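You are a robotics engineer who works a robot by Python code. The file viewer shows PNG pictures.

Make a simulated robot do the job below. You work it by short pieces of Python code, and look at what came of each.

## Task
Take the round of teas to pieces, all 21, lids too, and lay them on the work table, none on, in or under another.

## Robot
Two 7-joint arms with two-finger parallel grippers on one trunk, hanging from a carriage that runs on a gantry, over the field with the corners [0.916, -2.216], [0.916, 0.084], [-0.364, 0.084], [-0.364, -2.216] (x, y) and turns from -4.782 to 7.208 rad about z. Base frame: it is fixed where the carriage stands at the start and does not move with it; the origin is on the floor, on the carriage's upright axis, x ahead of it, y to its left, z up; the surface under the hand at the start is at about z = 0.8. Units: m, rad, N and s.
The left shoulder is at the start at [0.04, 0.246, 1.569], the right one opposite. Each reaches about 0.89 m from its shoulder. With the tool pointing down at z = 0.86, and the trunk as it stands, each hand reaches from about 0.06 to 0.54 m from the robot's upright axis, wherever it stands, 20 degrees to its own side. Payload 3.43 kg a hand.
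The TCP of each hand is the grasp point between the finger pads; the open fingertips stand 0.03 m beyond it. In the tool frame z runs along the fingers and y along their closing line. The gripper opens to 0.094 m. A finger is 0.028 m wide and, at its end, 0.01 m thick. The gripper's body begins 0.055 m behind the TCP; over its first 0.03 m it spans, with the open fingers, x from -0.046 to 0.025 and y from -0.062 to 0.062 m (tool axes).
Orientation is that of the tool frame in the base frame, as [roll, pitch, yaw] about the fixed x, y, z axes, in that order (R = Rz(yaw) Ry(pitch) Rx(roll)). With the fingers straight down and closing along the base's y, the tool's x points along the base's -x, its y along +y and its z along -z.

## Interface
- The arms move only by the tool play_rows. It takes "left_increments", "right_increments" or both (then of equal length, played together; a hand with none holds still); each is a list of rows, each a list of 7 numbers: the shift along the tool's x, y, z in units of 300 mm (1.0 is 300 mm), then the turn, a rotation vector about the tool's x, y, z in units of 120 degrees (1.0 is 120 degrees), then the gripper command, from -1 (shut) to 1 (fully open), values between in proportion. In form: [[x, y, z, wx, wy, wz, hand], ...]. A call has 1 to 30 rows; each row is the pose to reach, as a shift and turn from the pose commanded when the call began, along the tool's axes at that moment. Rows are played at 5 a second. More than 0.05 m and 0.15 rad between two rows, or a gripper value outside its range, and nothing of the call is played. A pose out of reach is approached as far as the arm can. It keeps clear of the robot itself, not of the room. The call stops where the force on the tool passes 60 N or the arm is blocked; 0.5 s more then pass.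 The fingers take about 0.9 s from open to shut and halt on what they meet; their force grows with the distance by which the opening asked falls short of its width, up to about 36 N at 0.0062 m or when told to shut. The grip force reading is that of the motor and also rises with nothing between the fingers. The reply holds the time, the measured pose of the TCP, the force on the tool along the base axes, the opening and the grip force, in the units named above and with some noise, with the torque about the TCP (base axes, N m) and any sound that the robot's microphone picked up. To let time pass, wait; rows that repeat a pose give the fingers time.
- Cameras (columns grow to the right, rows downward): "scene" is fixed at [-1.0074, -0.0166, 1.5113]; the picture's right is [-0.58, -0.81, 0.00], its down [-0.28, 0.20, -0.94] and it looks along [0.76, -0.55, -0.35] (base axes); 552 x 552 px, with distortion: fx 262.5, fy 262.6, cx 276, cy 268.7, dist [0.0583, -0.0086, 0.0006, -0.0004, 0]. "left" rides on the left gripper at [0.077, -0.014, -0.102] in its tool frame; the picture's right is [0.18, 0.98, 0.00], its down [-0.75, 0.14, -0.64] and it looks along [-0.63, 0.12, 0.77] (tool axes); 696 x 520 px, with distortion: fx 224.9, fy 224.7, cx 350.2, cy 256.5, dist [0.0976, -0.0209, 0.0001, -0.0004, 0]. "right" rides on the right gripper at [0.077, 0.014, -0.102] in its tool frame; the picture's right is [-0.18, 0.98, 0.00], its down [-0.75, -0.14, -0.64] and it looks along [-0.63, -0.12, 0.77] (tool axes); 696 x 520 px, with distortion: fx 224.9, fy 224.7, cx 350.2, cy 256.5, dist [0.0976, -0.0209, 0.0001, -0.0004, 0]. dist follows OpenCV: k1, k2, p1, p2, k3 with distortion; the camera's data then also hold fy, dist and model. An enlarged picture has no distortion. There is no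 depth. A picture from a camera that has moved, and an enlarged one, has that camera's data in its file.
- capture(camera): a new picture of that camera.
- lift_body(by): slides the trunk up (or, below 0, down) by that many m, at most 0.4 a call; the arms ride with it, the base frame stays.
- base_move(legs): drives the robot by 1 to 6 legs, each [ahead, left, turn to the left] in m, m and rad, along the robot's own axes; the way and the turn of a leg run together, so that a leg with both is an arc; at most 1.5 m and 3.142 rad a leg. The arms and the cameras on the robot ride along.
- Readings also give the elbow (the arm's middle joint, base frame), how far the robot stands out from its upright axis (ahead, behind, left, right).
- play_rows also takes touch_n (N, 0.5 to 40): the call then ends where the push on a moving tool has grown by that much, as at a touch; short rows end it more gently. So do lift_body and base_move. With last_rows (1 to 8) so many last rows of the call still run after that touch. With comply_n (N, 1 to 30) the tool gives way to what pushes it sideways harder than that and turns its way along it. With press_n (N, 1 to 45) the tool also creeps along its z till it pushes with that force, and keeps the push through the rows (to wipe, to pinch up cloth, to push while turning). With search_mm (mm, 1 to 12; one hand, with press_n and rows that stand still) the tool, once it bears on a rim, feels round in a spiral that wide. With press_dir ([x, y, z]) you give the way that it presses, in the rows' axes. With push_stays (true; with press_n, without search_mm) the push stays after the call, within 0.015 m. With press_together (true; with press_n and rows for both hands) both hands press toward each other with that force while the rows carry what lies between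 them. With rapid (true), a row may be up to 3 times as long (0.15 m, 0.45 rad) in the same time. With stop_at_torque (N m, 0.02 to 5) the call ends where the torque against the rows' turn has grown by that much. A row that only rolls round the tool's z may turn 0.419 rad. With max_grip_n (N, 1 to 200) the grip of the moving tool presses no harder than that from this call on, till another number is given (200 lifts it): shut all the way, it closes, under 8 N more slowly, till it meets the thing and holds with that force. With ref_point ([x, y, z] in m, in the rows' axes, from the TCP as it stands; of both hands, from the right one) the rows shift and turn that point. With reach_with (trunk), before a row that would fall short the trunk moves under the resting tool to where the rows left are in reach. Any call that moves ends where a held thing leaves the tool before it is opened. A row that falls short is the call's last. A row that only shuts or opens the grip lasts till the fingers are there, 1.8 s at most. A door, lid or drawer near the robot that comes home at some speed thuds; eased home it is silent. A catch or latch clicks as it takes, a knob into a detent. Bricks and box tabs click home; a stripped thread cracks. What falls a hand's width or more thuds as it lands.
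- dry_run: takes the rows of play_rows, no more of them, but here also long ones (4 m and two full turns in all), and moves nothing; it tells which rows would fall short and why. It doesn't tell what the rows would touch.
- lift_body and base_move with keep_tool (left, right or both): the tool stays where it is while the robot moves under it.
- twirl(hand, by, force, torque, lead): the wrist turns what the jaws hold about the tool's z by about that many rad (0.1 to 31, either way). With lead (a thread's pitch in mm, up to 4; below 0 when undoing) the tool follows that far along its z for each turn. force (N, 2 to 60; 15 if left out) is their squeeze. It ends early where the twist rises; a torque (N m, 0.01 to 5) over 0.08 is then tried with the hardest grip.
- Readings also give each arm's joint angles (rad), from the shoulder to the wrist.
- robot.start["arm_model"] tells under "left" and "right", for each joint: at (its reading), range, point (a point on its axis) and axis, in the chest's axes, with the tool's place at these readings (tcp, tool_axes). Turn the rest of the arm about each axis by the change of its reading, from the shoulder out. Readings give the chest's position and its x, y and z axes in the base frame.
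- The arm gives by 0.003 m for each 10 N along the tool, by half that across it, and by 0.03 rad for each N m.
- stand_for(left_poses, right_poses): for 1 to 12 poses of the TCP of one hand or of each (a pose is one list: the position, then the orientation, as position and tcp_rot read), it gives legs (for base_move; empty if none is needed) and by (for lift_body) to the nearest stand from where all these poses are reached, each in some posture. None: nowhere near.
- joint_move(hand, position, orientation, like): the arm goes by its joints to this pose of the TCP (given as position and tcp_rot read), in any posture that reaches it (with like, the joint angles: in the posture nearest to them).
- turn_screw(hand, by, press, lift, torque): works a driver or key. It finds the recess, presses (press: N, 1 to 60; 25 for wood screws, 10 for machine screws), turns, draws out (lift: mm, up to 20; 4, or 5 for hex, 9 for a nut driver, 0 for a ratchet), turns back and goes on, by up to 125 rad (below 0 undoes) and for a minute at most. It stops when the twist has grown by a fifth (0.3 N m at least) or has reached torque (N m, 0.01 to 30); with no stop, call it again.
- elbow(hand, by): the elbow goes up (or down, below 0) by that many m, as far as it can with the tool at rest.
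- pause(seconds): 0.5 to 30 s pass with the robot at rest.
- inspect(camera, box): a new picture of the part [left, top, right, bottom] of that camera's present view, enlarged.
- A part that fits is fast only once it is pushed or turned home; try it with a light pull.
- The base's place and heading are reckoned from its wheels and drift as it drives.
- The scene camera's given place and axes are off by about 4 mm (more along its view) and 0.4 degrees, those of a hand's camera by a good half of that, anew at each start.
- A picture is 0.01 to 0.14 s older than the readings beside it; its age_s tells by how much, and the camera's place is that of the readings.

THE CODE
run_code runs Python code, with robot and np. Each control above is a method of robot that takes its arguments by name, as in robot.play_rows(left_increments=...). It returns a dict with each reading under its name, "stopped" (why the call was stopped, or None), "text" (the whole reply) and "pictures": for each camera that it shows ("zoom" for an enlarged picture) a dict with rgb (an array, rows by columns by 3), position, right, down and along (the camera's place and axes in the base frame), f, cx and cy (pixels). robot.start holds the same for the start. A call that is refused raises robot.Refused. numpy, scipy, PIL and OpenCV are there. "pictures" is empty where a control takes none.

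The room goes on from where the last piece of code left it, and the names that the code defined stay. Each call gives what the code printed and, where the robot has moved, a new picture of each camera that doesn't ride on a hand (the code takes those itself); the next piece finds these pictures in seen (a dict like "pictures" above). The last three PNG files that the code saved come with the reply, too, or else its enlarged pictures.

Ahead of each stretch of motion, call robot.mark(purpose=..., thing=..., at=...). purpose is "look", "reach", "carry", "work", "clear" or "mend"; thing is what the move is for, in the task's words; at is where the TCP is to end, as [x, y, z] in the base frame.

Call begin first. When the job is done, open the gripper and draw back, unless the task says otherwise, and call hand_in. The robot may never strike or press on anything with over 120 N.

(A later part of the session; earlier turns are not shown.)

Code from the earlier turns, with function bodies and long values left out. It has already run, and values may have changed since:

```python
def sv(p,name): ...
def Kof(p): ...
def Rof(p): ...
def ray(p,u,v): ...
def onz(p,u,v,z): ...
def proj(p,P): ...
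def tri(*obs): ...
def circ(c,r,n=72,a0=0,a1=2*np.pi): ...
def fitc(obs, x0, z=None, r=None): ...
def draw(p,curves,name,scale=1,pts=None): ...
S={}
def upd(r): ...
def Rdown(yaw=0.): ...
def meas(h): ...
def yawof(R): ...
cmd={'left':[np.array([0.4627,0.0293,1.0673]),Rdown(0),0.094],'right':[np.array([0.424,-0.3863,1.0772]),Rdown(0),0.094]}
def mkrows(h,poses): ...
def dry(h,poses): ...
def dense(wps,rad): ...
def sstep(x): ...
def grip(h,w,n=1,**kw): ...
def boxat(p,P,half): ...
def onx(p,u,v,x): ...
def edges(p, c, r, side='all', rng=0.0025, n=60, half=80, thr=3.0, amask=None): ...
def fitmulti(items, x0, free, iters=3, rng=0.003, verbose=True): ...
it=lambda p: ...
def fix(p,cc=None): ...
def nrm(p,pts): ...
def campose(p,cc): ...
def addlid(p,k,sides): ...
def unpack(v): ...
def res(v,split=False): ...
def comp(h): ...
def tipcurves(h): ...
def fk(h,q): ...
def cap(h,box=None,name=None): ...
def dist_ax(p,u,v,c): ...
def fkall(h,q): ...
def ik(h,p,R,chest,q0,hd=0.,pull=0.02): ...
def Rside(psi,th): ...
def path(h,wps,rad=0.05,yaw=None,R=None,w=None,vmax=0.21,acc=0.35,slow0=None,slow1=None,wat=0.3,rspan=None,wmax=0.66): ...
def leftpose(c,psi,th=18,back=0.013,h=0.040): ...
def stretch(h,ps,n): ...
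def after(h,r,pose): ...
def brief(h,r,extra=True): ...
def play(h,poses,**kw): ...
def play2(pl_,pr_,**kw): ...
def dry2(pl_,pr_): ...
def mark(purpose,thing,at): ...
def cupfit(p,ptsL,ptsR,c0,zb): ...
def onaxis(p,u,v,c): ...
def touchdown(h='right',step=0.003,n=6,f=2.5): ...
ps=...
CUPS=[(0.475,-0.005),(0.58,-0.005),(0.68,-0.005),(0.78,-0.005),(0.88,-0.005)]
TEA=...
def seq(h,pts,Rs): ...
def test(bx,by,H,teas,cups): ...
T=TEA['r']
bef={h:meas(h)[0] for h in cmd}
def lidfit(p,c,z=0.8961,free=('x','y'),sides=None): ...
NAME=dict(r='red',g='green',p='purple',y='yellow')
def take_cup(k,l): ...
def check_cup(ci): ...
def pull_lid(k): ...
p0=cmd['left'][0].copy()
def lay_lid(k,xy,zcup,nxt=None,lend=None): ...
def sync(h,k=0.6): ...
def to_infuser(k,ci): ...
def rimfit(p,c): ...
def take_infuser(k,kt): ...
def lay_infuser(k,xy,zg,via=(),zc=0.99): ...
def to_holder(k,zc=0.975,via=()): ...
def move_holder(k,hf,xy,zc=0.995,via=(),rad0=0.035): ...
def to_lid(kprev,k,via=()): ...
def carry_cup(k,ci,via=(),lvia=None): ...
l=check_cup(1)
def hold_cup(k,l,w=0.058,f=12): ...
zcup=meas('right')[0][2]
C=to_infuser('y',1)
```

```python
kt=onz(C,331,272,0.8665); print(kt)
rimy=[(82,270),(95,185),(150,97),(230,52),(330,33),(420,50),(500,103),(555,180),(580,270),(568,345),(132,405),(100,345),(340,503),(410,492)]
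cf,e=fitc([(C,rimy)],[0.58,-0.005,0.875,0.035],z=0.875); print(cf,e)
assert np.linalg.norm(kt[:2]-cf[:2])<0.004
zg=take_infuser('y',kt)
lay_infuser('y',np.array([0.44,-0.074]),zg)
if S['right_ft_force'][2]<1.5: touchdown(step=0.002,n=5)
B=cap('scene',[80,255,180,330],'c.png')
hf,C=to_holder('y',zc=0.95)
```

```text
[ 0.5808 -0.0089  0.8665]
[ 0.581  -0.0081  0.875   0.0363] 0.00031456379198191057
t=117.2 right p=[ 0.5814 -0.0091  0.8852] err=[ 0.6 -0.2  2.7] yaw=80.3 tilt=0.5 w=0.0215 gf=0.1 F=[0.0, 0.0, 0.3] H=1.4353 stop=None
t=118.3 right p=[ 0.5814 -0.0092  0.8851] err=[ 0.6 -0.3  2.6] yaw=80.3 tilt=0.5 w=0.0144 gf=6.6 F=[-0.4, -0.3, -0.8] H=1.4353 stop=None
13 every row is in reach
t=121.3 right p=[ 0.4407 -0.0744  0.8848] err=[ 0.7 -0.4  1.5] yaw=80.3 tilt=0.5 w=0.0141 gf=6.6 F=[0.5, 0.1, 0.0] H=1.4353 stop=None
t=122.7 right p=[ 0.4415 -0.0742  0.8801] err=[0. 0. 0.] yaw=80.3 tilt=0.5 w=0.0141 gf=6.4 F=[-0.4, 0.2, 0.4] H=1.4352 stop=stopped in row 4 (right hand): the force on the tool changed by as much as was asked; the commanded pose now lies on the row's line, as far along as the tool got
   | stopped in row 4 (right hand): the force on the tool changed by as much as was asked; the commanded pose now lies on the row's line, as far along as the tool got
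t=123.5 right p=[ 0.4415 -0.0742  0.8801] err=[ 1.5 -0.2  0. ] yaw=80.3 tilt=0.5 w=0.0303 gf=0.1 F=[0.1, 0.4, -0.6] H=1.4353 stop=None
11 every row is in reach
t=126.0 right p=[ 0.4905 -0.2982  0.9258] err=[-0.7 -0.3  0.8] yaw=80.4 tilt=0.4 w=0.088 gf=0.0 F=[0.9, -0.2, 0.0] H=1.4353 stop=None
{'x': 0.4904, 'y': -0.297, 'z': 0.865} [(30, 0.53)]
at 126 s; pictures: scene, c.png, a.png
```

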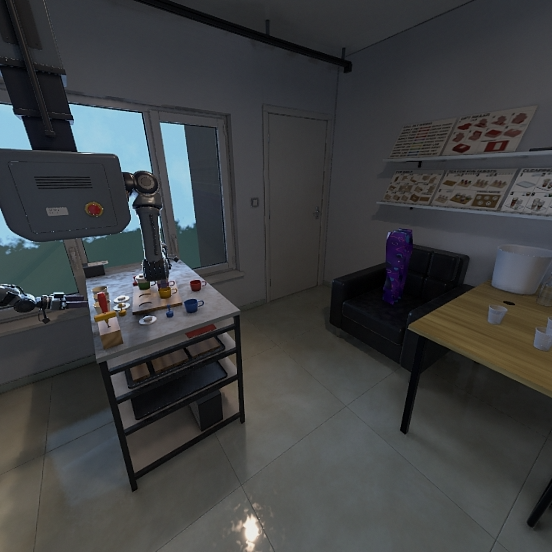

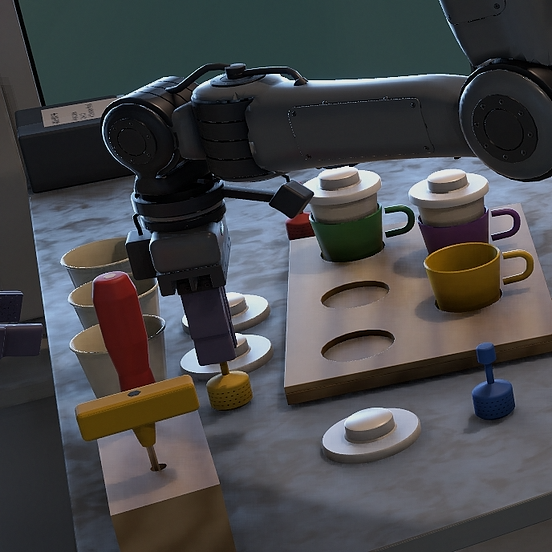

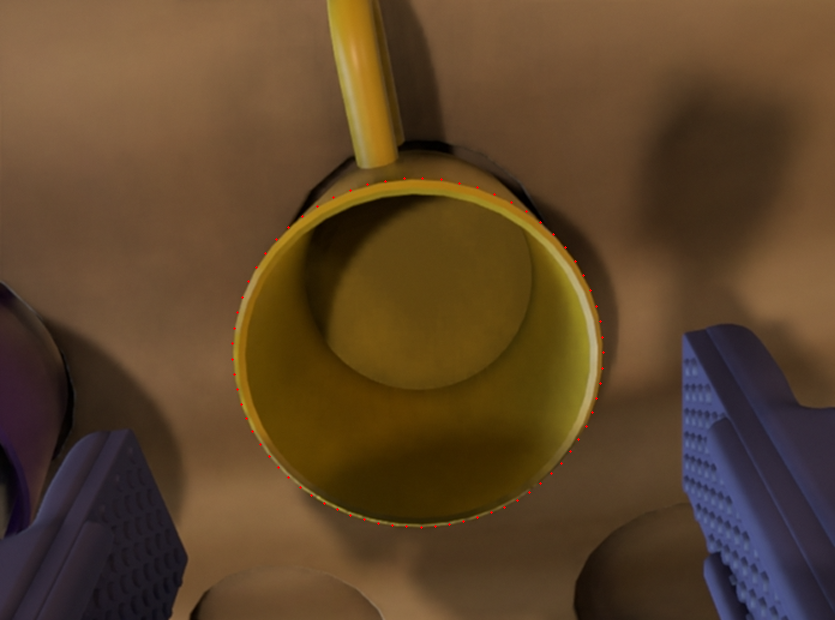

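```python
r=move_holder('y',hf+[0.0003,-0.0005],np.array([0.40,-0.475]),zc=0.935,rad0=0.04)
assert r['stopped']
B=cap('scene',[110,255,230,345],'c.png')
p0=cmd['right'][0].copy(); T=TEA['g']; DX=0.175
mark('clear','holder of the yellow tea',p0+[0,0,0.05]); grip('right',0.086)
mark('reach','lid of the green tea',[*T,0.928])
ps=path('right',[np.r_[p0[:2],0.975],[T[0]-DX,T[1],0.972]],rad=0.05,w=0.058,wat=0.25,slow0=(0.012,0.07))
d=dry('right',ps); print(d); assert d.startswith('every')
play('right',ps); sync('right'); sync('left')
bef={h:meas(h)[0] for h in cmd}
r=robot.base_move(legs=[[DX,0,0]]); upd(r); print(r['stopped'],r['robot x, y, heading'],r['chest position'],r['chest axes'])
for h in cmd:
    cmd[h][0]=cmd[h][0]+meas(h)[0]-bef[h]; brief(h,r,False)
C0=cap('right',name='b.png'); C=cap('right',[270,110,430,250]); lg=lidfit(C,T); lidfit(C,T,free=('x','y','z')); draw(C,[circ(lg,0.0384)],'a.png',1.2)
```

```text
t=127.3 right p=[ 0.4914 -0.2977  0.8719] err=[ 0.7 -0.2 -1.1] yaw=80.4 tilt=0.3 w=0.088 gf=0.1 F=[0.2, 0.3, -0.1] H=1.4353 stop=None
t=129.3 right p=[ 0.4898 -0.2969  0.873 ] err=[-0.9  0.6  0. ] yaw=80.4 tilt=0.3 w=0.0706 gf=10.2 F=[-1.1, -2.0, 0.5] H=1.4353 stop=None
12 right hand would fall short: row 12 (row 12: the arm would meet the robot's body; short by 0.004 m and 0.0 rad; another posture of the arm reaches the last pose; with reach_with the robot looks for a place from which the rows are in reach)
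Traceback (most recent call last):
  File "code57", line 2, in <module>
    r=move_holder('y',hf+[0.0003,-0.0005],np.array([0.40,-0.475]),zc=0.935,rad0=0.04)
  File "code50", line 8, in move_holder
    d=dry('right',ps); print(len(ps),d); assert d.startswith('every')
                                                ~~~~~~~~~~~~^^^^^^^^^
AssertionError
at 129 s; pictures: scene
```

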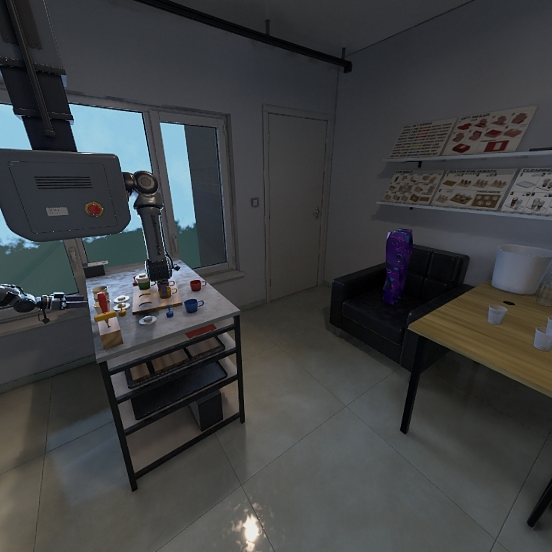

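```python
p0=cmd['right'][0].copy()
for xy,yw in (((0.40,-0.475),60),((0.40,-0.475),45),((0.41,-0.47),80.4),((0.405,-0.50),80.4),((0.405,-0.46),65)):
    ps=path('right',[np.r_[p0[:2],0.935],np.r_[xy,0.935],np.r_[xy,0.85]],rad=[0.04,0.045],yaw=np.radians(yw),slow0=(0.012,0.05),slow1=(0.008,0.04))
    print(xy,yw,len(ps),dry('right',ps)[:130])
print(S['right_joint angles'],S['right_elbow'])
```

```text
(0.4, -0.475) 60 12 right hand would fall short: row 11, 12 (row 11: the arm would meet the robot's body; short by 0.012 m and 0.0 rad; another postur
(0.4, -0.475) 45 13 right hand would fall short: row 13 (row 13: the arm would meet the robot's body; short by 0.005 m and 0.0 rad; another posture of
(0.41, -0.47) 80.4 12 right hand would fall short: row 11, 12 (row 11: the arm would meet the robot's body; short by 0.01 m and 0.0 rad; another posture
(0.405, -0.5) 80.4 13 every row is in reach
(0.405, -0.46) 65 12 right hand would fall short: row 11, 12 (row 11: the arm would meet the robot's body; short by 0.011 m and 0.0 rad; another postur
[-0.417, -0.079, 0.215, 1.939, -0.152, -1.515, -1.478] [0.1395, -0.2253, 1.1121]
at 129 s; pictures: scene
```

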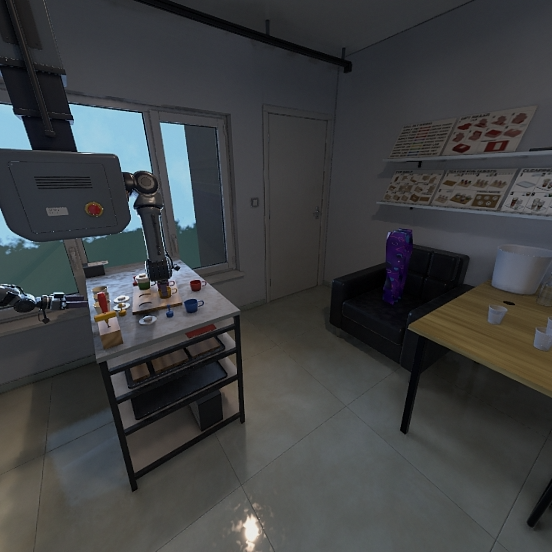

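```python
xy=np.array([0.405,-0.50])
ps=path('right',[np.r_[p0[:2],0.935],np.r_[xy,0.935],np.r_[xy,0.864]],rad=[0.04,0.045],slow0=(0.012,0.05),slow1=(0.008,0.04))
d=dry('right',ps); print(d); assert d.startswith('every')
mark('carry','holder of the yellow tea',np.r_[xy,0.858]); r=play('right',ps)
r=touchdown(step=0.0025,n=5)
C0=cap('right',name='b.png'); B=cap('scene',[110,255,230,345],'c.png'); print(S['right_joint angles'],S['right_elbow'])
```

```text
every row is in reach
t=132.5 right p=[ 0.4053 -0.5011  0.8656] err=[ 0.3 -1.1  1.6] yaw=80.4 tilt=0.3 w=0.0706 gf=10.5 F=[-0.6, -0.5, 0.3] H=1.4356 stop=None
t=133.9 right p=[ 0.4057 -0.4995  0.8588] err=[0. 0. 0.] yaw=80.4 tilt=0.3 w=0.0706 gf=10.3 F=[0.4, 0.2, 0.6] H=1.4356 stop=stopped in row 4 (right hand): the force on the tool changed by as much as was asked; the commanded pose now lies on the row's line, as far along as the tool got
   | stopped in row 4 (right hand): the force on the tool changed by as much as was asked; the commanded pose now lies on the row's line, as far along as the tool got
[-0.15, -0.229, 0.969, 1.784, 0.134, -1.504, -2.522] [0.2154, -0.194, 1.1002]
at 134 s; pictures: scene, b.png, c.png
```

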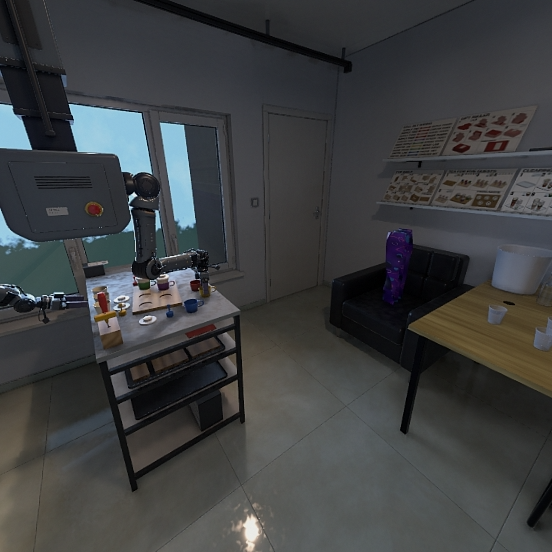

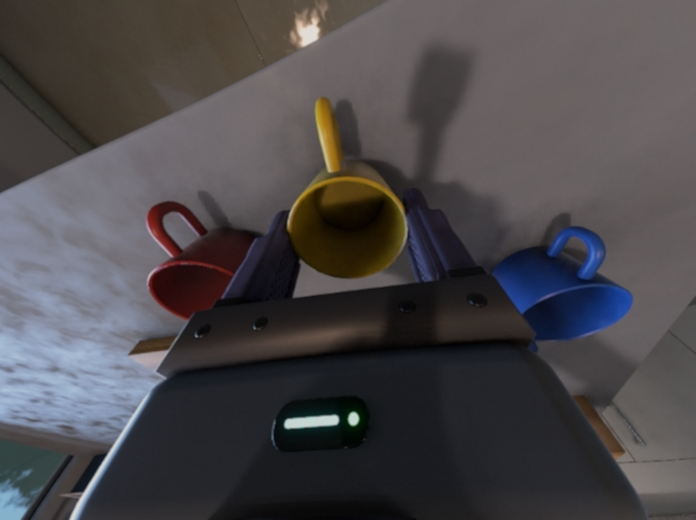

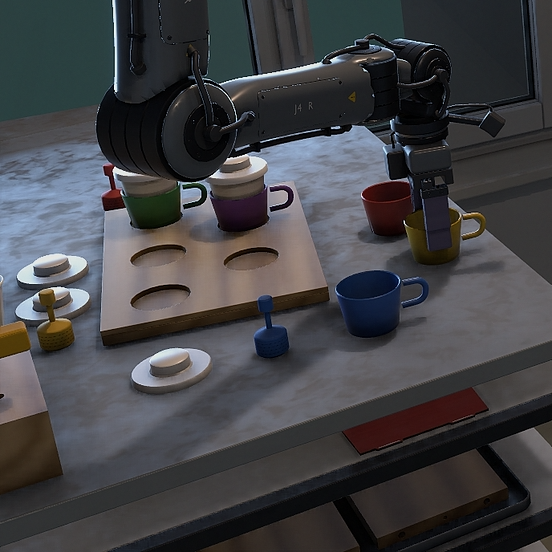

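```python
p0=cmd['right'][0].copy(); T=TEA['g']; DX=0.175
mark('clear','holder of the yellow tea',p0+[0,0,0.05]); grip('right',0.086)
mark('reach','lid of the green tea',[*T,0.928])
ps=path('right',[np.r_[p0[:2],0.975],[T[0]-DX,T[1],0.972]],rad=0.05,w=0.058,wat=0.25,slow0=(0.012,0.07))
d=dry('right',ps); print(d); assert d.startswith('every')
play('right',ps); sync('right'); sync('left')
bef={h:meas(h)[0] for h in cmd}
r=robot.base_move(legs=[[DX,0,0]]); upd(r); print(r['stopped'],r['robot x, y, heading'],r['chest position'],r['chest axes'])
for h in cmd:
    cmd[h][0]=cmd[h][0]+meas(h)[0]-bef[h]; brief(h,r,False)
C0=cap('right',name='b.png'); C=cap('right',[270,110,430,250]); lg=lidfit(C,T); lidfit(C,T,free=('x','y','z')); draw(C,[circ(lg,0.0384)],'a.png',1.2)
```

```text
t=134.6 right p=[ 0.4057 -0.4995  0.8587] err=[ 0.7  0.5 -0.1] yaw=80.4 tilt=0.3 w=0.0855 gf=0.1 F=[-0.4, 0.6, -0.1] H=1.4356 stop=None
every row is in reach
t=137.7 right p=[ 0.5119 -0.2264  0.9707] err=[ 1.4  0.1 -1.3] yaw=79.9 tilt=0.3 w=0.0575 gf=0.0 F=[0.7, 0.2, 0.0] H=1.4357 stop=None
None [0.3853, -0.0009, 0.003] [0.3842, 0.0, 1.4363] [[1.0, 0.0, 0.0004], [0.0, 1.0, 0.0], [-0.0004, 0.0, 1.0]]
t=139.4 left p=[0.7668 0.0871 0.8678] err=[0.6 0.6 0.6] yaw=-82.6 tilt=71.9 w=0.0801 gf=0.1 F=[0.3, 0.2, -0.7] H=1.4363 stop=None
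t=139.4 right p=[ 0.6859 -0.2262  0.9699] err=[ 0.6  0.  -0.5] yaw=79.9 tilt=0.2 w=0.0575 gf=0.1 F=[0.2, 0.3, -0.8] H=1.4363 stop=None
{'x': 0.6846, 'y': -0.2264, 'z': 0.8961} [(28, 0.15), (27, 0.06)]
{'x': 0.6845, 'y': -0.2266, 'z': 0.8965} [(28, 0.12), (28, 0.12)]
at 139 s; pictures: scene, b.png, a.png
```

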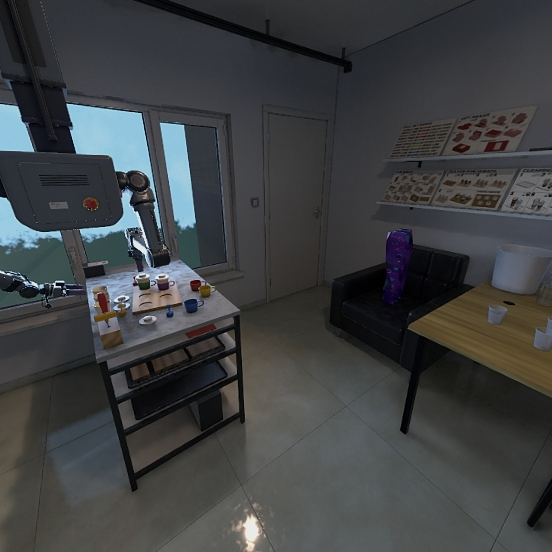

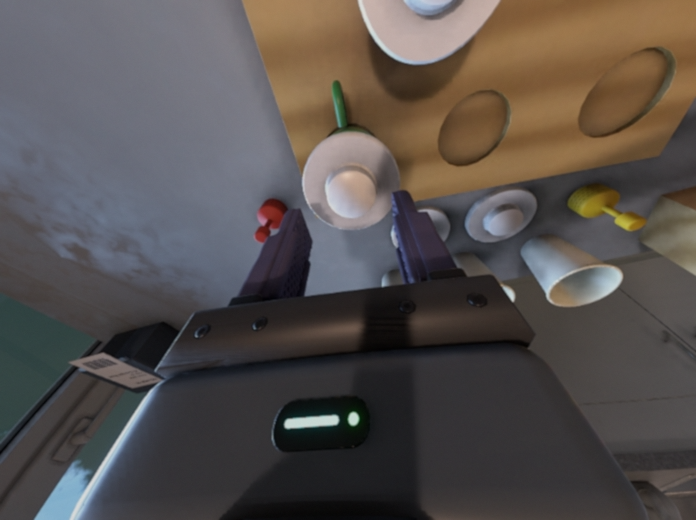

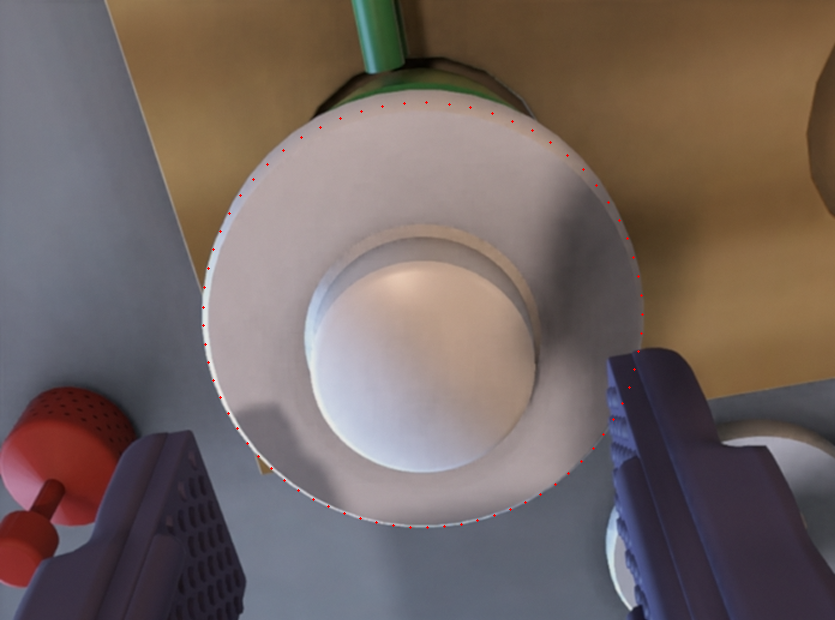

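```python
CUPS[3]=(0.785,-0.005); CUPS[4]=(0.885,-0.005); TEA['g']=lg[:2]
take_cup('g',lg)
carry_cup('g',3)
l=check_cup(3); zcup=meas('right')[0][2]
```

```text
t=140.9 right p=[ 0.6853 -0.2273  0.9282] err=[ 0.7 -0.4 -1.1] yaw=79.9 tilt=0.2 w=0.0575 gf=0.1 F=[0.1, 0.2, -0.4] H=1.4363 stop=None
t=142.6 right p=[ 0.6852 -0.2273  0.9281] err=[ 0.6 -0.4 -1.2] yaw=79.9 tilt=0.2 w=0.0373 gf=17.7 F=[-0.1, 0.2, -0.1] H=1.4363 stop=None
14 every row is in reach
t=145.8 left p=[0.7832 0.0079 0.8419] err=[-0.1  0.7 -0.6] yaw=-82.4 tilt=71.7 w=0.0801 gf=0.0 F=[0.0, 0.4, 0.2] H=1.4364 stop=None
t=145.8 right p=[ 0.7874 -0.005   0.9114] err=[2.4 0.  1.2] yaw=79.9 tilt=0.3 w=0.0373 gf=17.0 F=[-1.2, -1.2, 3.8] H=1.4364 stop=None
{'x': 0.7878, 'y': -0.0049, 'z': 0.8785} [(22, 0.54), (30, 0.12), (30, 0.06)]
in left frame [0.0062 0.0028 0.0161]
at 146 s; pictures: scene, a.png, b.png
```

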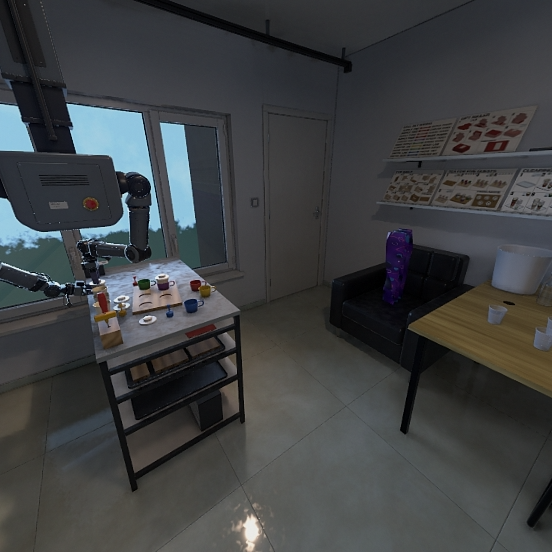

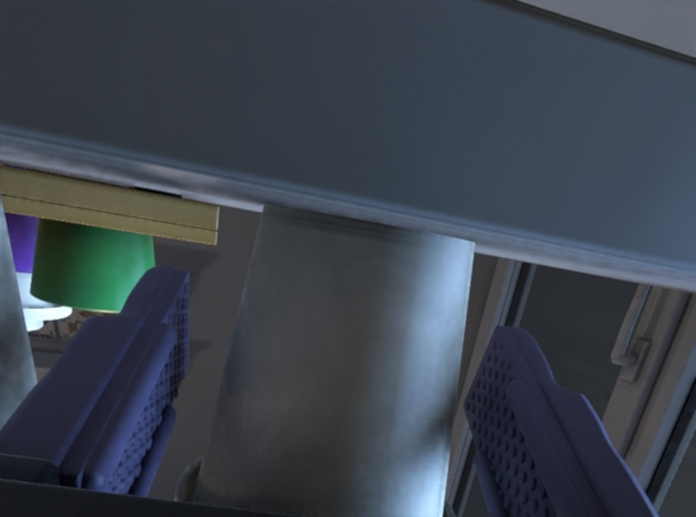

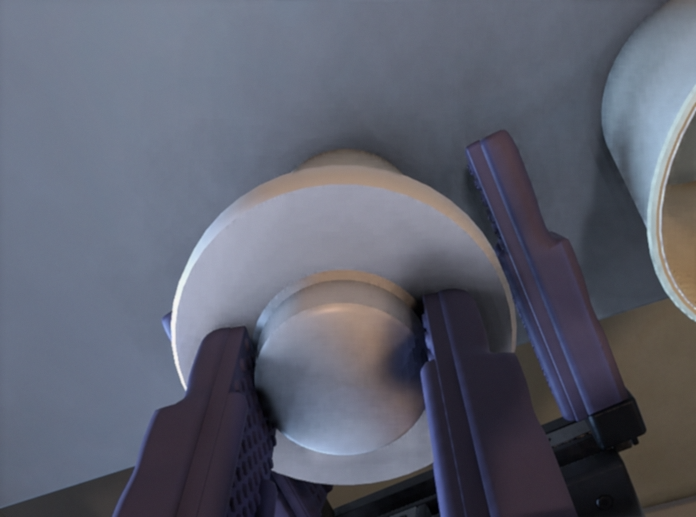

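```python
r=hold_cup('g',l-np.array([0.0005,0,0]))
if S['left_grip_force']<7.5: r=grip('left',0.058)
assert S['left_grip_force']>7
r=pull_lid('g')
A=cap('left',[220,60,490,290],'a.png'); C=cap('right',[230,90,470,270],'b.png'); B=cap('scene',[80,262,120,302],'c.png')
```

```text
t=148.2 left p=[0.7859 0.0083 0.8433] err=[0.4 0.7 0.8] yaw=-81.9 tilt=72.0 w=0.0598 gf=7.6 F=[-2.8, -1.9, 0.2] H=1.4363 stop=None
t=149.5 right p=[ 0.786  -0.0068  0.9218] err=[0. 0. 0.] yaw=80.0 tilt=0.3 w=0.0373 gf=17.7 F=[0.9, 0.6, 0.2] H=1.4363 stop=stopped in row 4 (left hand): the held thing left the tool; the commanded pose is now the measured one
   | heard: pop
   | stopped in row 4 (left hand): the held thing left the tool; the commanded pose is now the measured one
t=149.5 left p=[0.7882 0.0081 0.8414] err=[ 2.7  0.5 -1.1] yaw=-82.4 tilt=72.0 w=0.0614 gf=0.5 F=[-0.4, -0.4, -0.2] H=1.4363 stop=stopped in row 4 (left hand): the held thing left the tool; the commanded pose is now the measured one
at 149 s; pictures: scene, a.png, b.png, c.png
```

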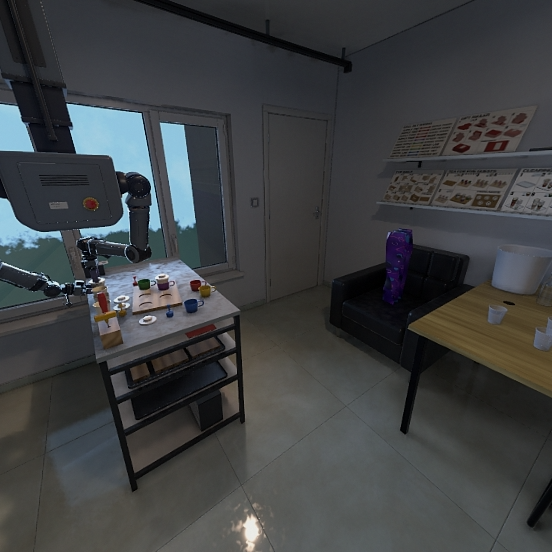

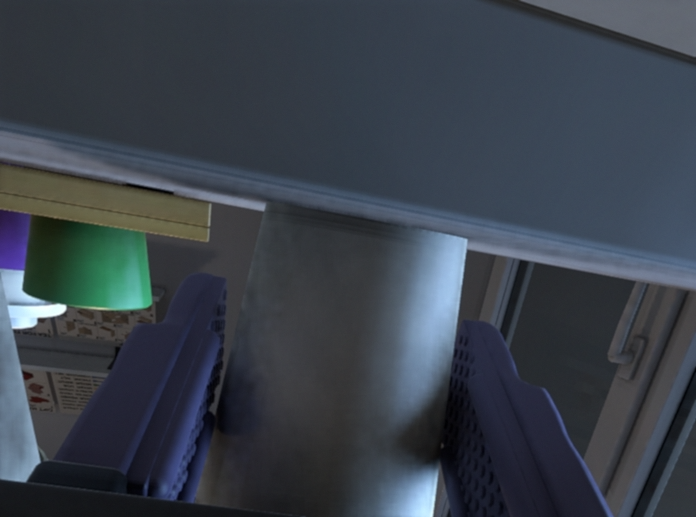

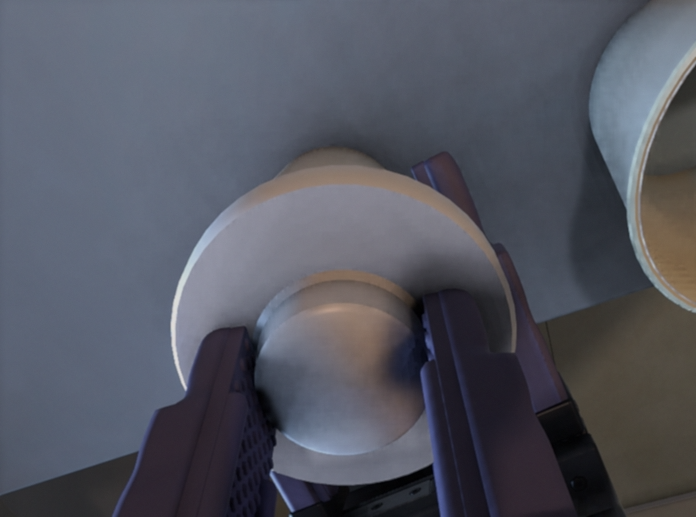

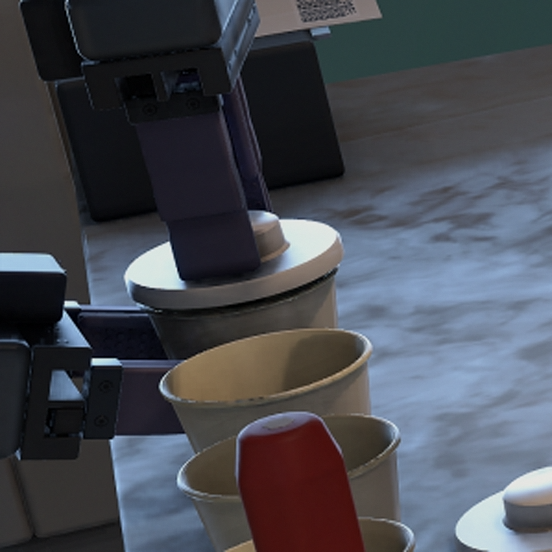

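```python
def lay_lid(k,xy,zcup,nxt=None,lend=None):
    mark('clear',f'cup of the {NAME[k]} tea',cmd['left'][0]); grip('left',0.08)
    p0=cmd['right'][0].copy(); zt=zcup-0.0733+0.001
    up=[np.r_[p0[:2],0.937]] if p0[2]<0.929 else []
    pr_=path('right',up+[np.r_[xy,0.937],np.r_[xy,zt]],rad=[0.012]*len(up)+[0.025],vmax=0.16,slow1=(0.008,0.03))
    l0,R0=cmd['left'][:2]
    if nxt is not None:
        pl,Rl=leftpose(CUPS[nxt],-82,h=0.036); wait=pl-0.085*Rl[:,2]
        pl_=path('left',[l0-0.09*R0[:,2],wait],R=Rl,rad=0.03,rspan=(0.5,1))
    else: pl_=path('left',[l0-0.09*R0[:,2]]+(lend or []),rad=0.03)
    n=max(len(pl_),len(pr_)); pl_=stretch('left',pl_,n); pr_=stretch('right',pr_,n)
    d=dry2(pl_,pr_); print(n,d); assert d.startswith('every')
    mark('carry',f'lid of the {NAME[k]} tea',np.r_[xy,zt]); play2(pl_,pr_)
cmd['left'][0],cmd['left'][1]=meas('left')
CUPS[3]=(0.789,-0.006); CUPS[4]=(0.889,-0.005)
lay_lid('g',np.array([0.735,-0.103]),zcup,nxt=4)
C0=cap('right',name='b.png')
if meas('right')[0][2]>zcup-0.0733+0.0015 and S['right_ft_force'][2]<1.5: touchdown(step=0.002,n=4)
C=to_infuser('g',3)
```

```text
t=150.2 left p=[0.7882 0.0081 0.8414] err=[0. 0. 0.] yaw=-82.4 tilt=72.0 w=0.0805 gf=0.1 F=[-0.4, 0.2, 0.6] H=1.4363 stop=None
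10 every row is in reach
t=152.7 left p=[0.8761 0.0888 0.8657] err=[0.1 1.5 0.9] yaw=-82.4 tilt=72.0 w=0.0805 gf=0.0 F=[0.0, -0.2, 0.2] H=1.4363 stop=None
t=152.7 right p=[ 0.7347 -0.1021  0.8378] err=[-0.3  0.9 -1.3] yaw=80.0 tilt=0.3 w=0.0373 gf=17.3 F=[-0.2, 0.7, 0.3] H=1.4363 stop=None
t=153.4 right p=[ 0.7349 -0.1021  0.8378] err=[-0.1  0.9 -1.3] yaw=80.0 tilt=0.3 w=0.0503 gf=0.0 F=[-0.2, 0.8, -0.6] H=1.4363 stop=None
t=156.2 right p=[ 0.7902 -0.0049  0.926 ] err=[1.2 1.1 1. ] yaw=79.8 tilt=0.4 w=0.0215 gf=0.1 F=[-0.2, 0.1, -0.3] H=1.4363 stop=None
at 156 s; pictures: scene, b.png, a.png
```

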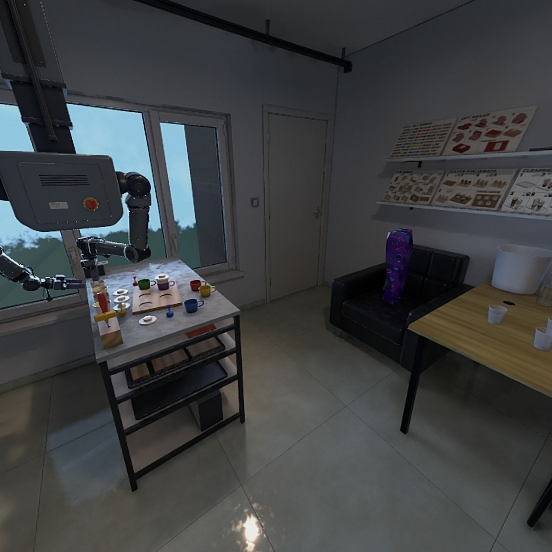

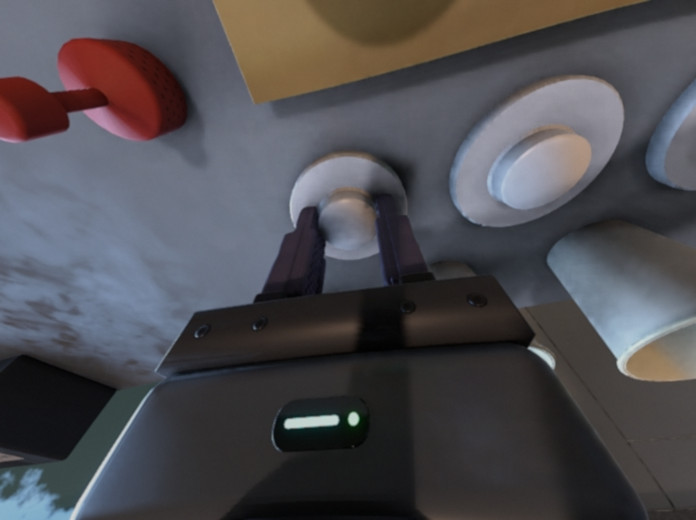

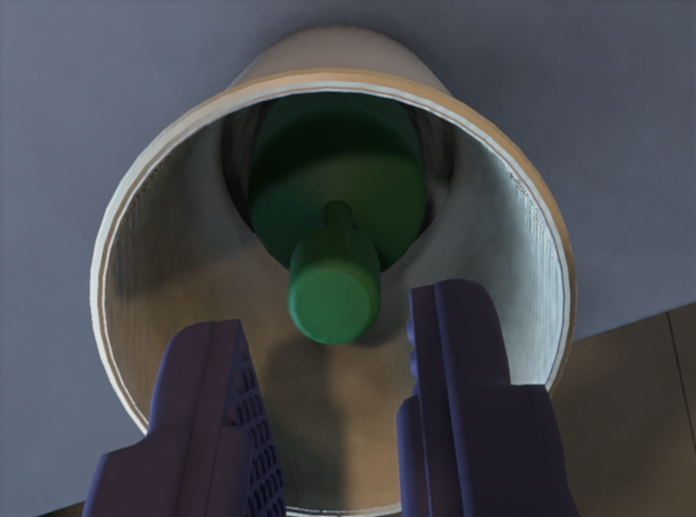

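```python
kt=onz(C,334,304,0.8665); print(kt)
rimg=[(90,290),(103,215),(150,142),(230,89),(330,68),(420,85),(500,135),(555,210),(577,295),(562,365),(140,430),(108,375),(340,516),(395,512)]
cf,e=fitc([(C,rimg)],[0.79,-0.005,0.875,0.035],z=0.875); print(cf,e)
assert np.linalg.norm(kt[:2]-cf[:2])<0.004
zg=take_infuser('g',kt)
lay_infuser('g',np.array([0.80,-0.285]),zg)
if S['right_ft_force'][2]<1.5: touchdown(step=0.002,n=5)
C0=cap('right',name='b.png')
hf,C=to_holder('g',zc=0.945)
```

```text
[ 0.7924 -0.0035  0.8665]
[ 0.7923 -0.0042  0.875   0.0367] 0.00018949748906832648
t=157.4 right p=[ 0.7927 -0.0034  0.8816] err=[ 0.3  0.1 -0.9] yaw=79.8 tilt=0.4 w=0.0215 gf=0.1 F=[-0.2, 0.0, 1.0] H=1.4363 stop=None
t=158.6 right p=[ 0.7927 -0.0033  0.8816] err=[ 0.3  0.2 -0.9] yaw=79.8 tilt=0.4 w=0.0144 gf=7.0 F=[-0.3, -0.1, 0.3] H=1.4363 stop=None
16 every row is in reach
t=162.3 right p=[ 0.8001 -0.2842  0.8822] err=[0.1 0.8 0.7] yaw=80.0 tilt=0.3 w=0.0144 gf=7.0 F=[-0.3, 0.2, 0.5] H=1.4366 stop=None
t=163.6 right p=[ 0.799  -0.2852  0.8771] err=[0. 0. 0.] yaw=80.0 tilt=0.3 w=0.0144 gf=6.8 F=[0.5, -0.3, 0.1] H=1.4365 stop=stopped in row 4 (right hand): the force on the tool changed by as much as was asked; the commanded pose now lies on the row's line, as far along as the tool got
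   | stopped in row 4 (right hand): the force on the tool changed by as much as was asked; the commanded pose now lies on the row's line, as far along as the tool got
t=164.4 right p=[ 0.7989 -0.2853  0.877 ] err=[-1.1 -0.3 -0.1] yaw=80.0 tilt=0.3 w=0.0301 gf=0.0 F=[0.2, 0.0, -0.1] H=1.4366 stop=None
8 every row is in reach
t=166.5 right p=[ 0.6836 -0.2259  0.9234] err=[-1.   0.5 -1.6] yaw=80.0 tilt=0.2 w=0.0877 gf=0.1 F=[0.8, 0.1, 0.1] H=1.4366 stop=None
{'x': 0.6842, 'y': -0.2273, 'z': 0.865} [(22, 0.68)]
at 166 s; pictures: scene, b.png, a.png
```

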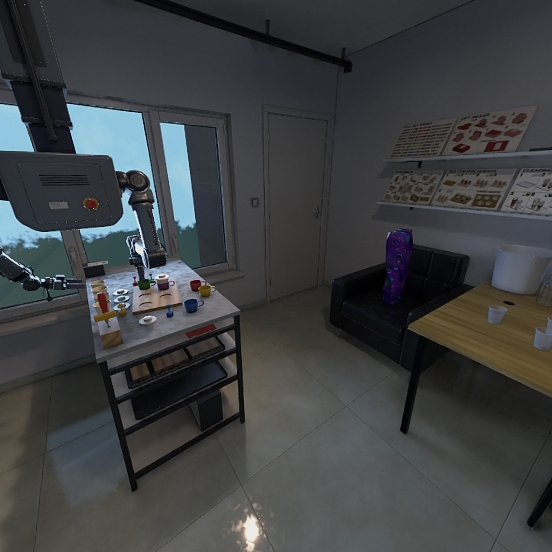

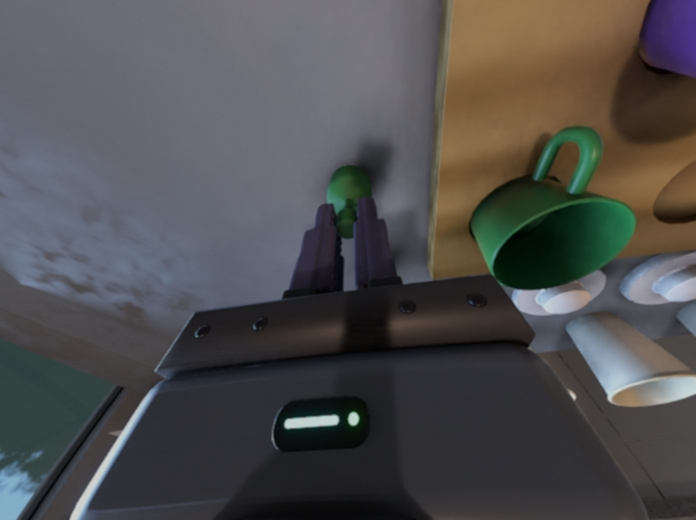

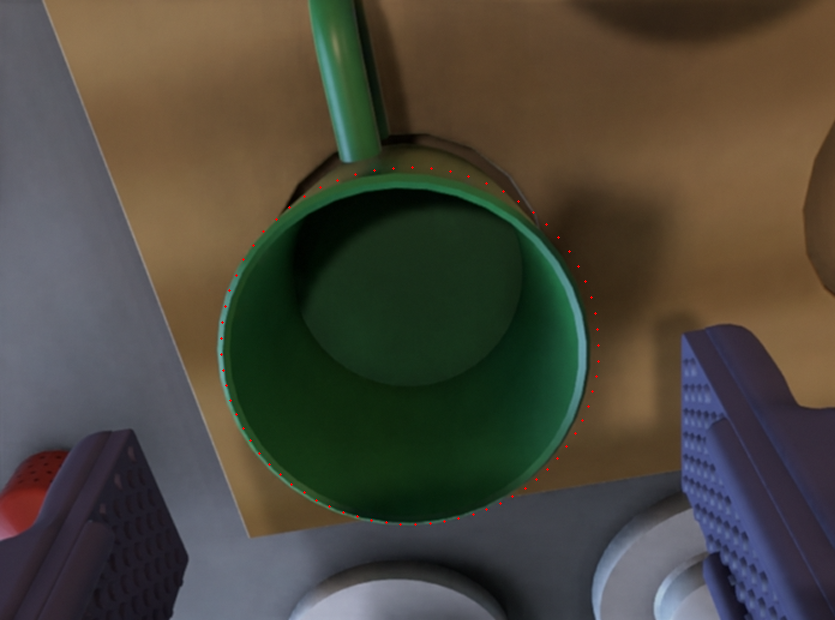

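```python
r=move_holder('g',np.array([0.6854,-0.2268]),np.array([0.75,-0.495]),zc=0.985)
assert r['stopped']
C0=cap('right',name='b.png')
lp=to_lid('g','p')
```

```text
t=168.0 right p=[ 0.6869 -0.2267  0.8736] err=[1.5 0.1 0.6] yaw=79.9 tilt=0.1 w=0.0877 gf=0.0 F=[1.3, 1.0, -0.1] H=1.4366 stop=None
t=170.0 right p=[ 0.6869 -0.2268  0.8735] err=[1.5 0.  0.5] yaw=79.9 tilt=0.1 w=0.0707 gf=10.7 F=[0.0, 0.1, -0.4] H=1.4366 stop=None
16 every row is in reach
t=173.6 right p=[ 0.7479 -0.4957  0.8647] err=[-2.1 -0.7  0.7] yaw=80.0 tilt=0.1 w=0.0707 gf=10.8 F=[1.0, 1.3, -0.4] H=1.4365 stop=None
t=175.0 right p=[ 0.7479 -0.4954  0.8589] err=[0. 0. 0.] yaw=79.9 tilt=0.2 w=0.0707 gf=11.0 F=[0.2, 0.4, 0.1] H=1.4365 stop=stopped in row 4 (right hand): the force on the tool changed by as much as was asked; the commanded pose now lies on the row's line, as far along as the tool got
   | stopped in row 4 (right hand): the force on the tool changed by as much as was asked; the commanded pose now lies on the row's line, as far along as the tool got
t=175.7 right p=[ 0.7478 -0.4953  0.8588] err=[-2.2 -0.3 -0.1] yaw=79.9 tilt=0.2 w=0.0858 gf=0.0 F=[0.1, -0.3, -0.3] H=1.4365 stop=None
11 every row is in reach
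t=178.6 right p=[ 0.6086 -0.3151  0.9679] err=[-0.2  1.9 -0.1] yaw=79.8 tilt=0.1 w=0.0574 gf=0.0 F=[0.2, 0.2, 0.4] H=1.436 stop=None
{'x': 0.6088, 'y': -0.3176, 'z': 0.8961} [(30, 0.12), (27, 0.12)]
{'x': 0.6087, 'y': -0.3177, 'z': 0.8963} [(28, 0.07), (27, 0.12)]
at 179 s; pictures: scene, b.png, a.png
```

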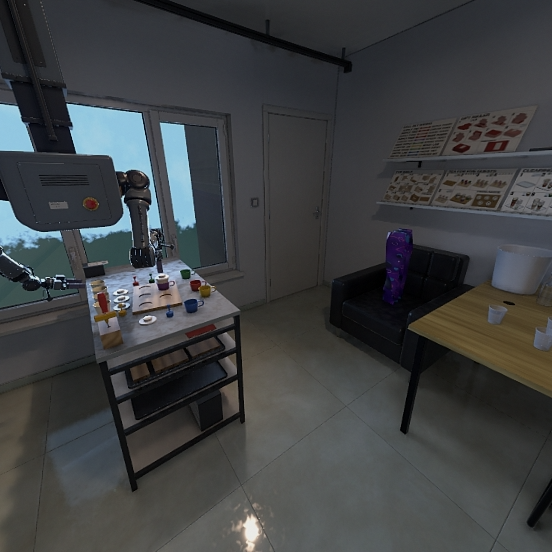

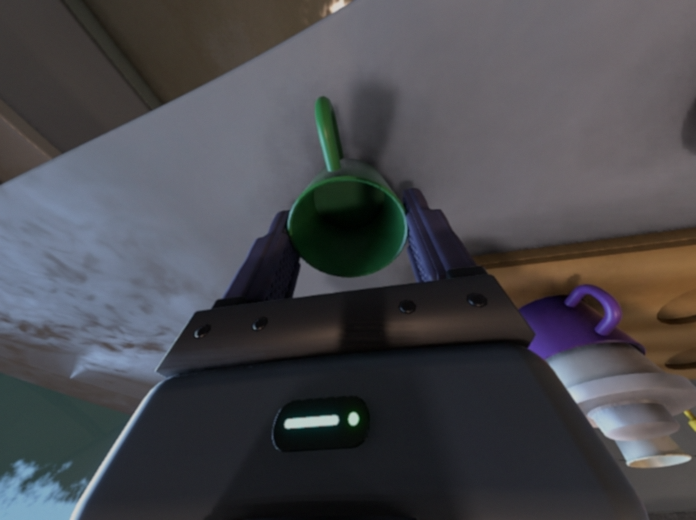

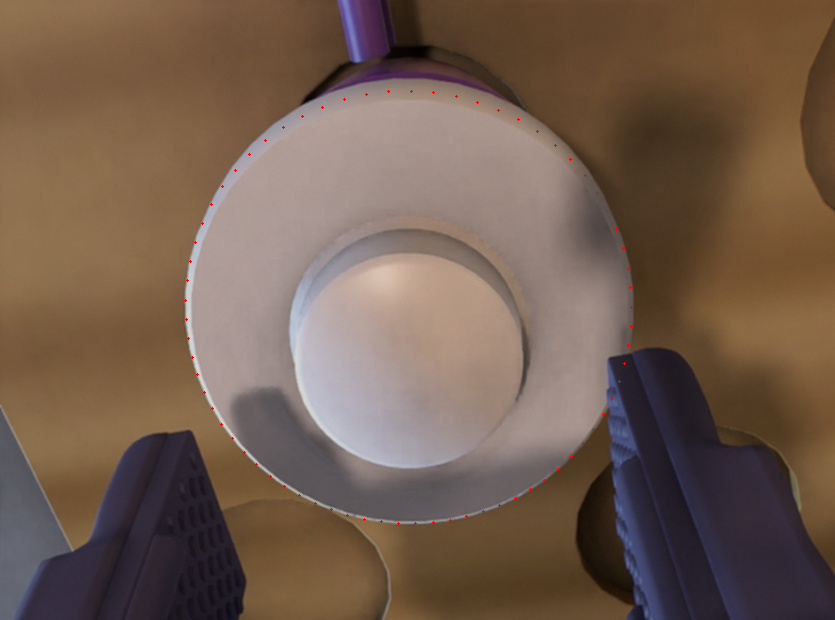

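```python
CUPS[4]=(0.892,-0.005); TEA['p']=lp[:2]; sync('left')
take_cup('p',lp)
carry_cup('p',4)
l=check_cup(4); zcup=meas('right')[0][2]
```

```text
t=179.8 right p=[ 0.6088 -0.3189  0.9288] err=[-0.  -0.8 -0.5] yaw=79.8 tilt=0.2 w=0.0574 gf=0.0 F=[0.1, 0.0, -0.8] H=1.436 stop=None
t=181.6 right p=[ 0.6087 -0.3188  0.9286] err=[-0.1 -0.7 -0.7] yaw=80.0 tilt=0.2 w=0.0375 gf=17.2 F=[0.7, 0.9, -0.7] H=1.436 stop=None
18 every row is in reach
t=185.4 left p=[0.8889 0.0083 0.842 ] err=[-1.4  1.1 -0.5] yaw=-82.4 tilt=72.0 w=0.0805 gf=0.0 F=[-0.6, 0.1, 0.8] H=1.4364 stop=None
t=185.4 right p=[ 0.8925 -0.0058  0.9105] err=[ 0.5 -0.8 -0.2] yaw=80.0 tilt=0.2 w=0.0375 gf=17.0 F=[-2.2, -0.3, 4.2] H=1.4364 stop=None
{'x': 0.8929, 'y': -0.0062, 'z': 0.8785} [(21, 0.06), (30, 0.6), (30, 0.23)]
in left frame [0.0059 0.002  0.0176]
at 185 s; pictures: scene, a.png, b.png
```

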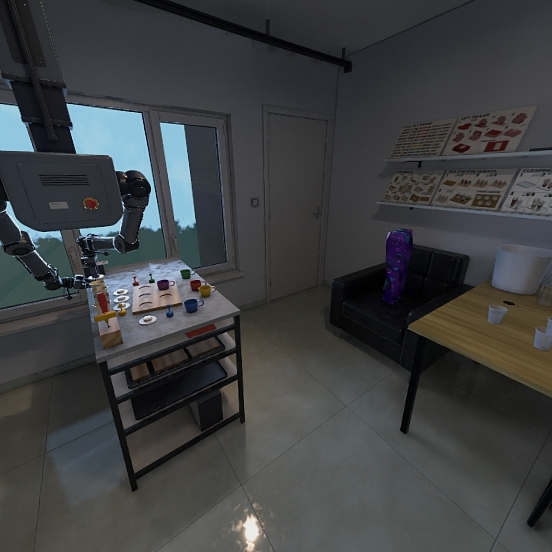

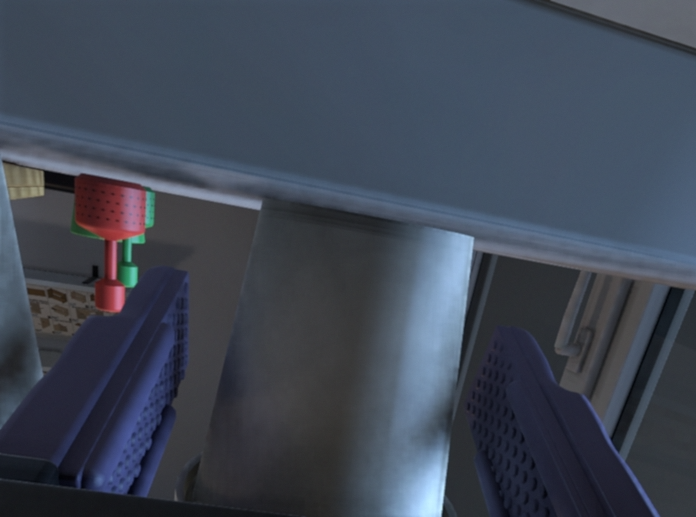

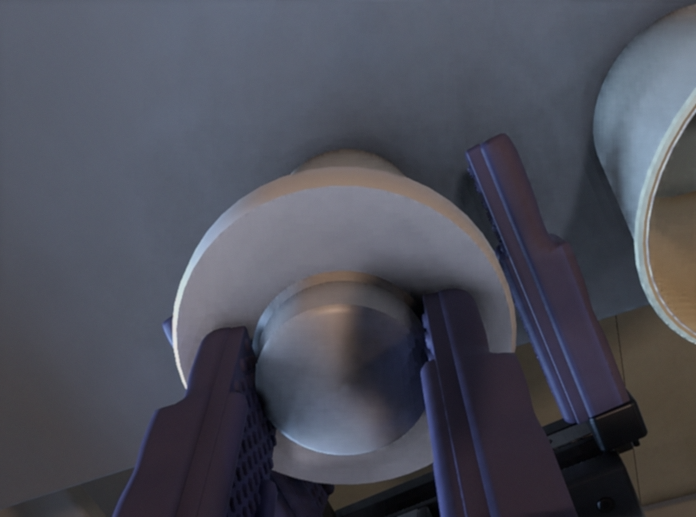

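```python
r=hold_cup('p',l-np.array([0.001,0,0]))
if S['left_grip_force']<7.0: r=grip('left',0.058)
assert S['left_grip_force']>6.8
r=pull_lid('p')
A=cap('left',[220,60,490,290],'a.png'); C=cap('right',[230,90,470,270],'b.png'); B=cap('scene',[80,258,120,298],'c.png')
```

```text
t=187.7 left p=[0.8894 0.0084 0.8425] err=[-0.9  1.2 -0. ] yaw=-82.7 tilt=71.8 w=0.06 gf=8.8 F=[4.0, 0.8, -0.2] H=1.4363 stop=None
t=189.0 right p=[ 0.8931 -0.0065  0.919 ] err=[0. 0. 0.] yaw=80.0 tilt=0.2 w=0.0375 gf=17.5 F=[-0.2, -0.2, -0.4] H=1.4364 stop=stopped in row 4 (left hand): the held thing left the tool; the commanded pose is now the measured one
   | heard: pop
   | stopped in row 4 (left hand): the held thing left the tool; the commanded pose is now the measured one
t=189.0 left p=[0.8912 0.0066 0.8421] err=[ 0.9 -0.6 -0.4] yaw=-82.5 tilt=71.9 w=0.0578 gf=2.4 F=[-0.6, 0.1, 0.0] H=1.4364 stop=stopped in row 4 (left hand): the held thing left the tool; the commanded pose is now the measured one
at 189 s; pictures: scene, a.png, b.png, c.png
```

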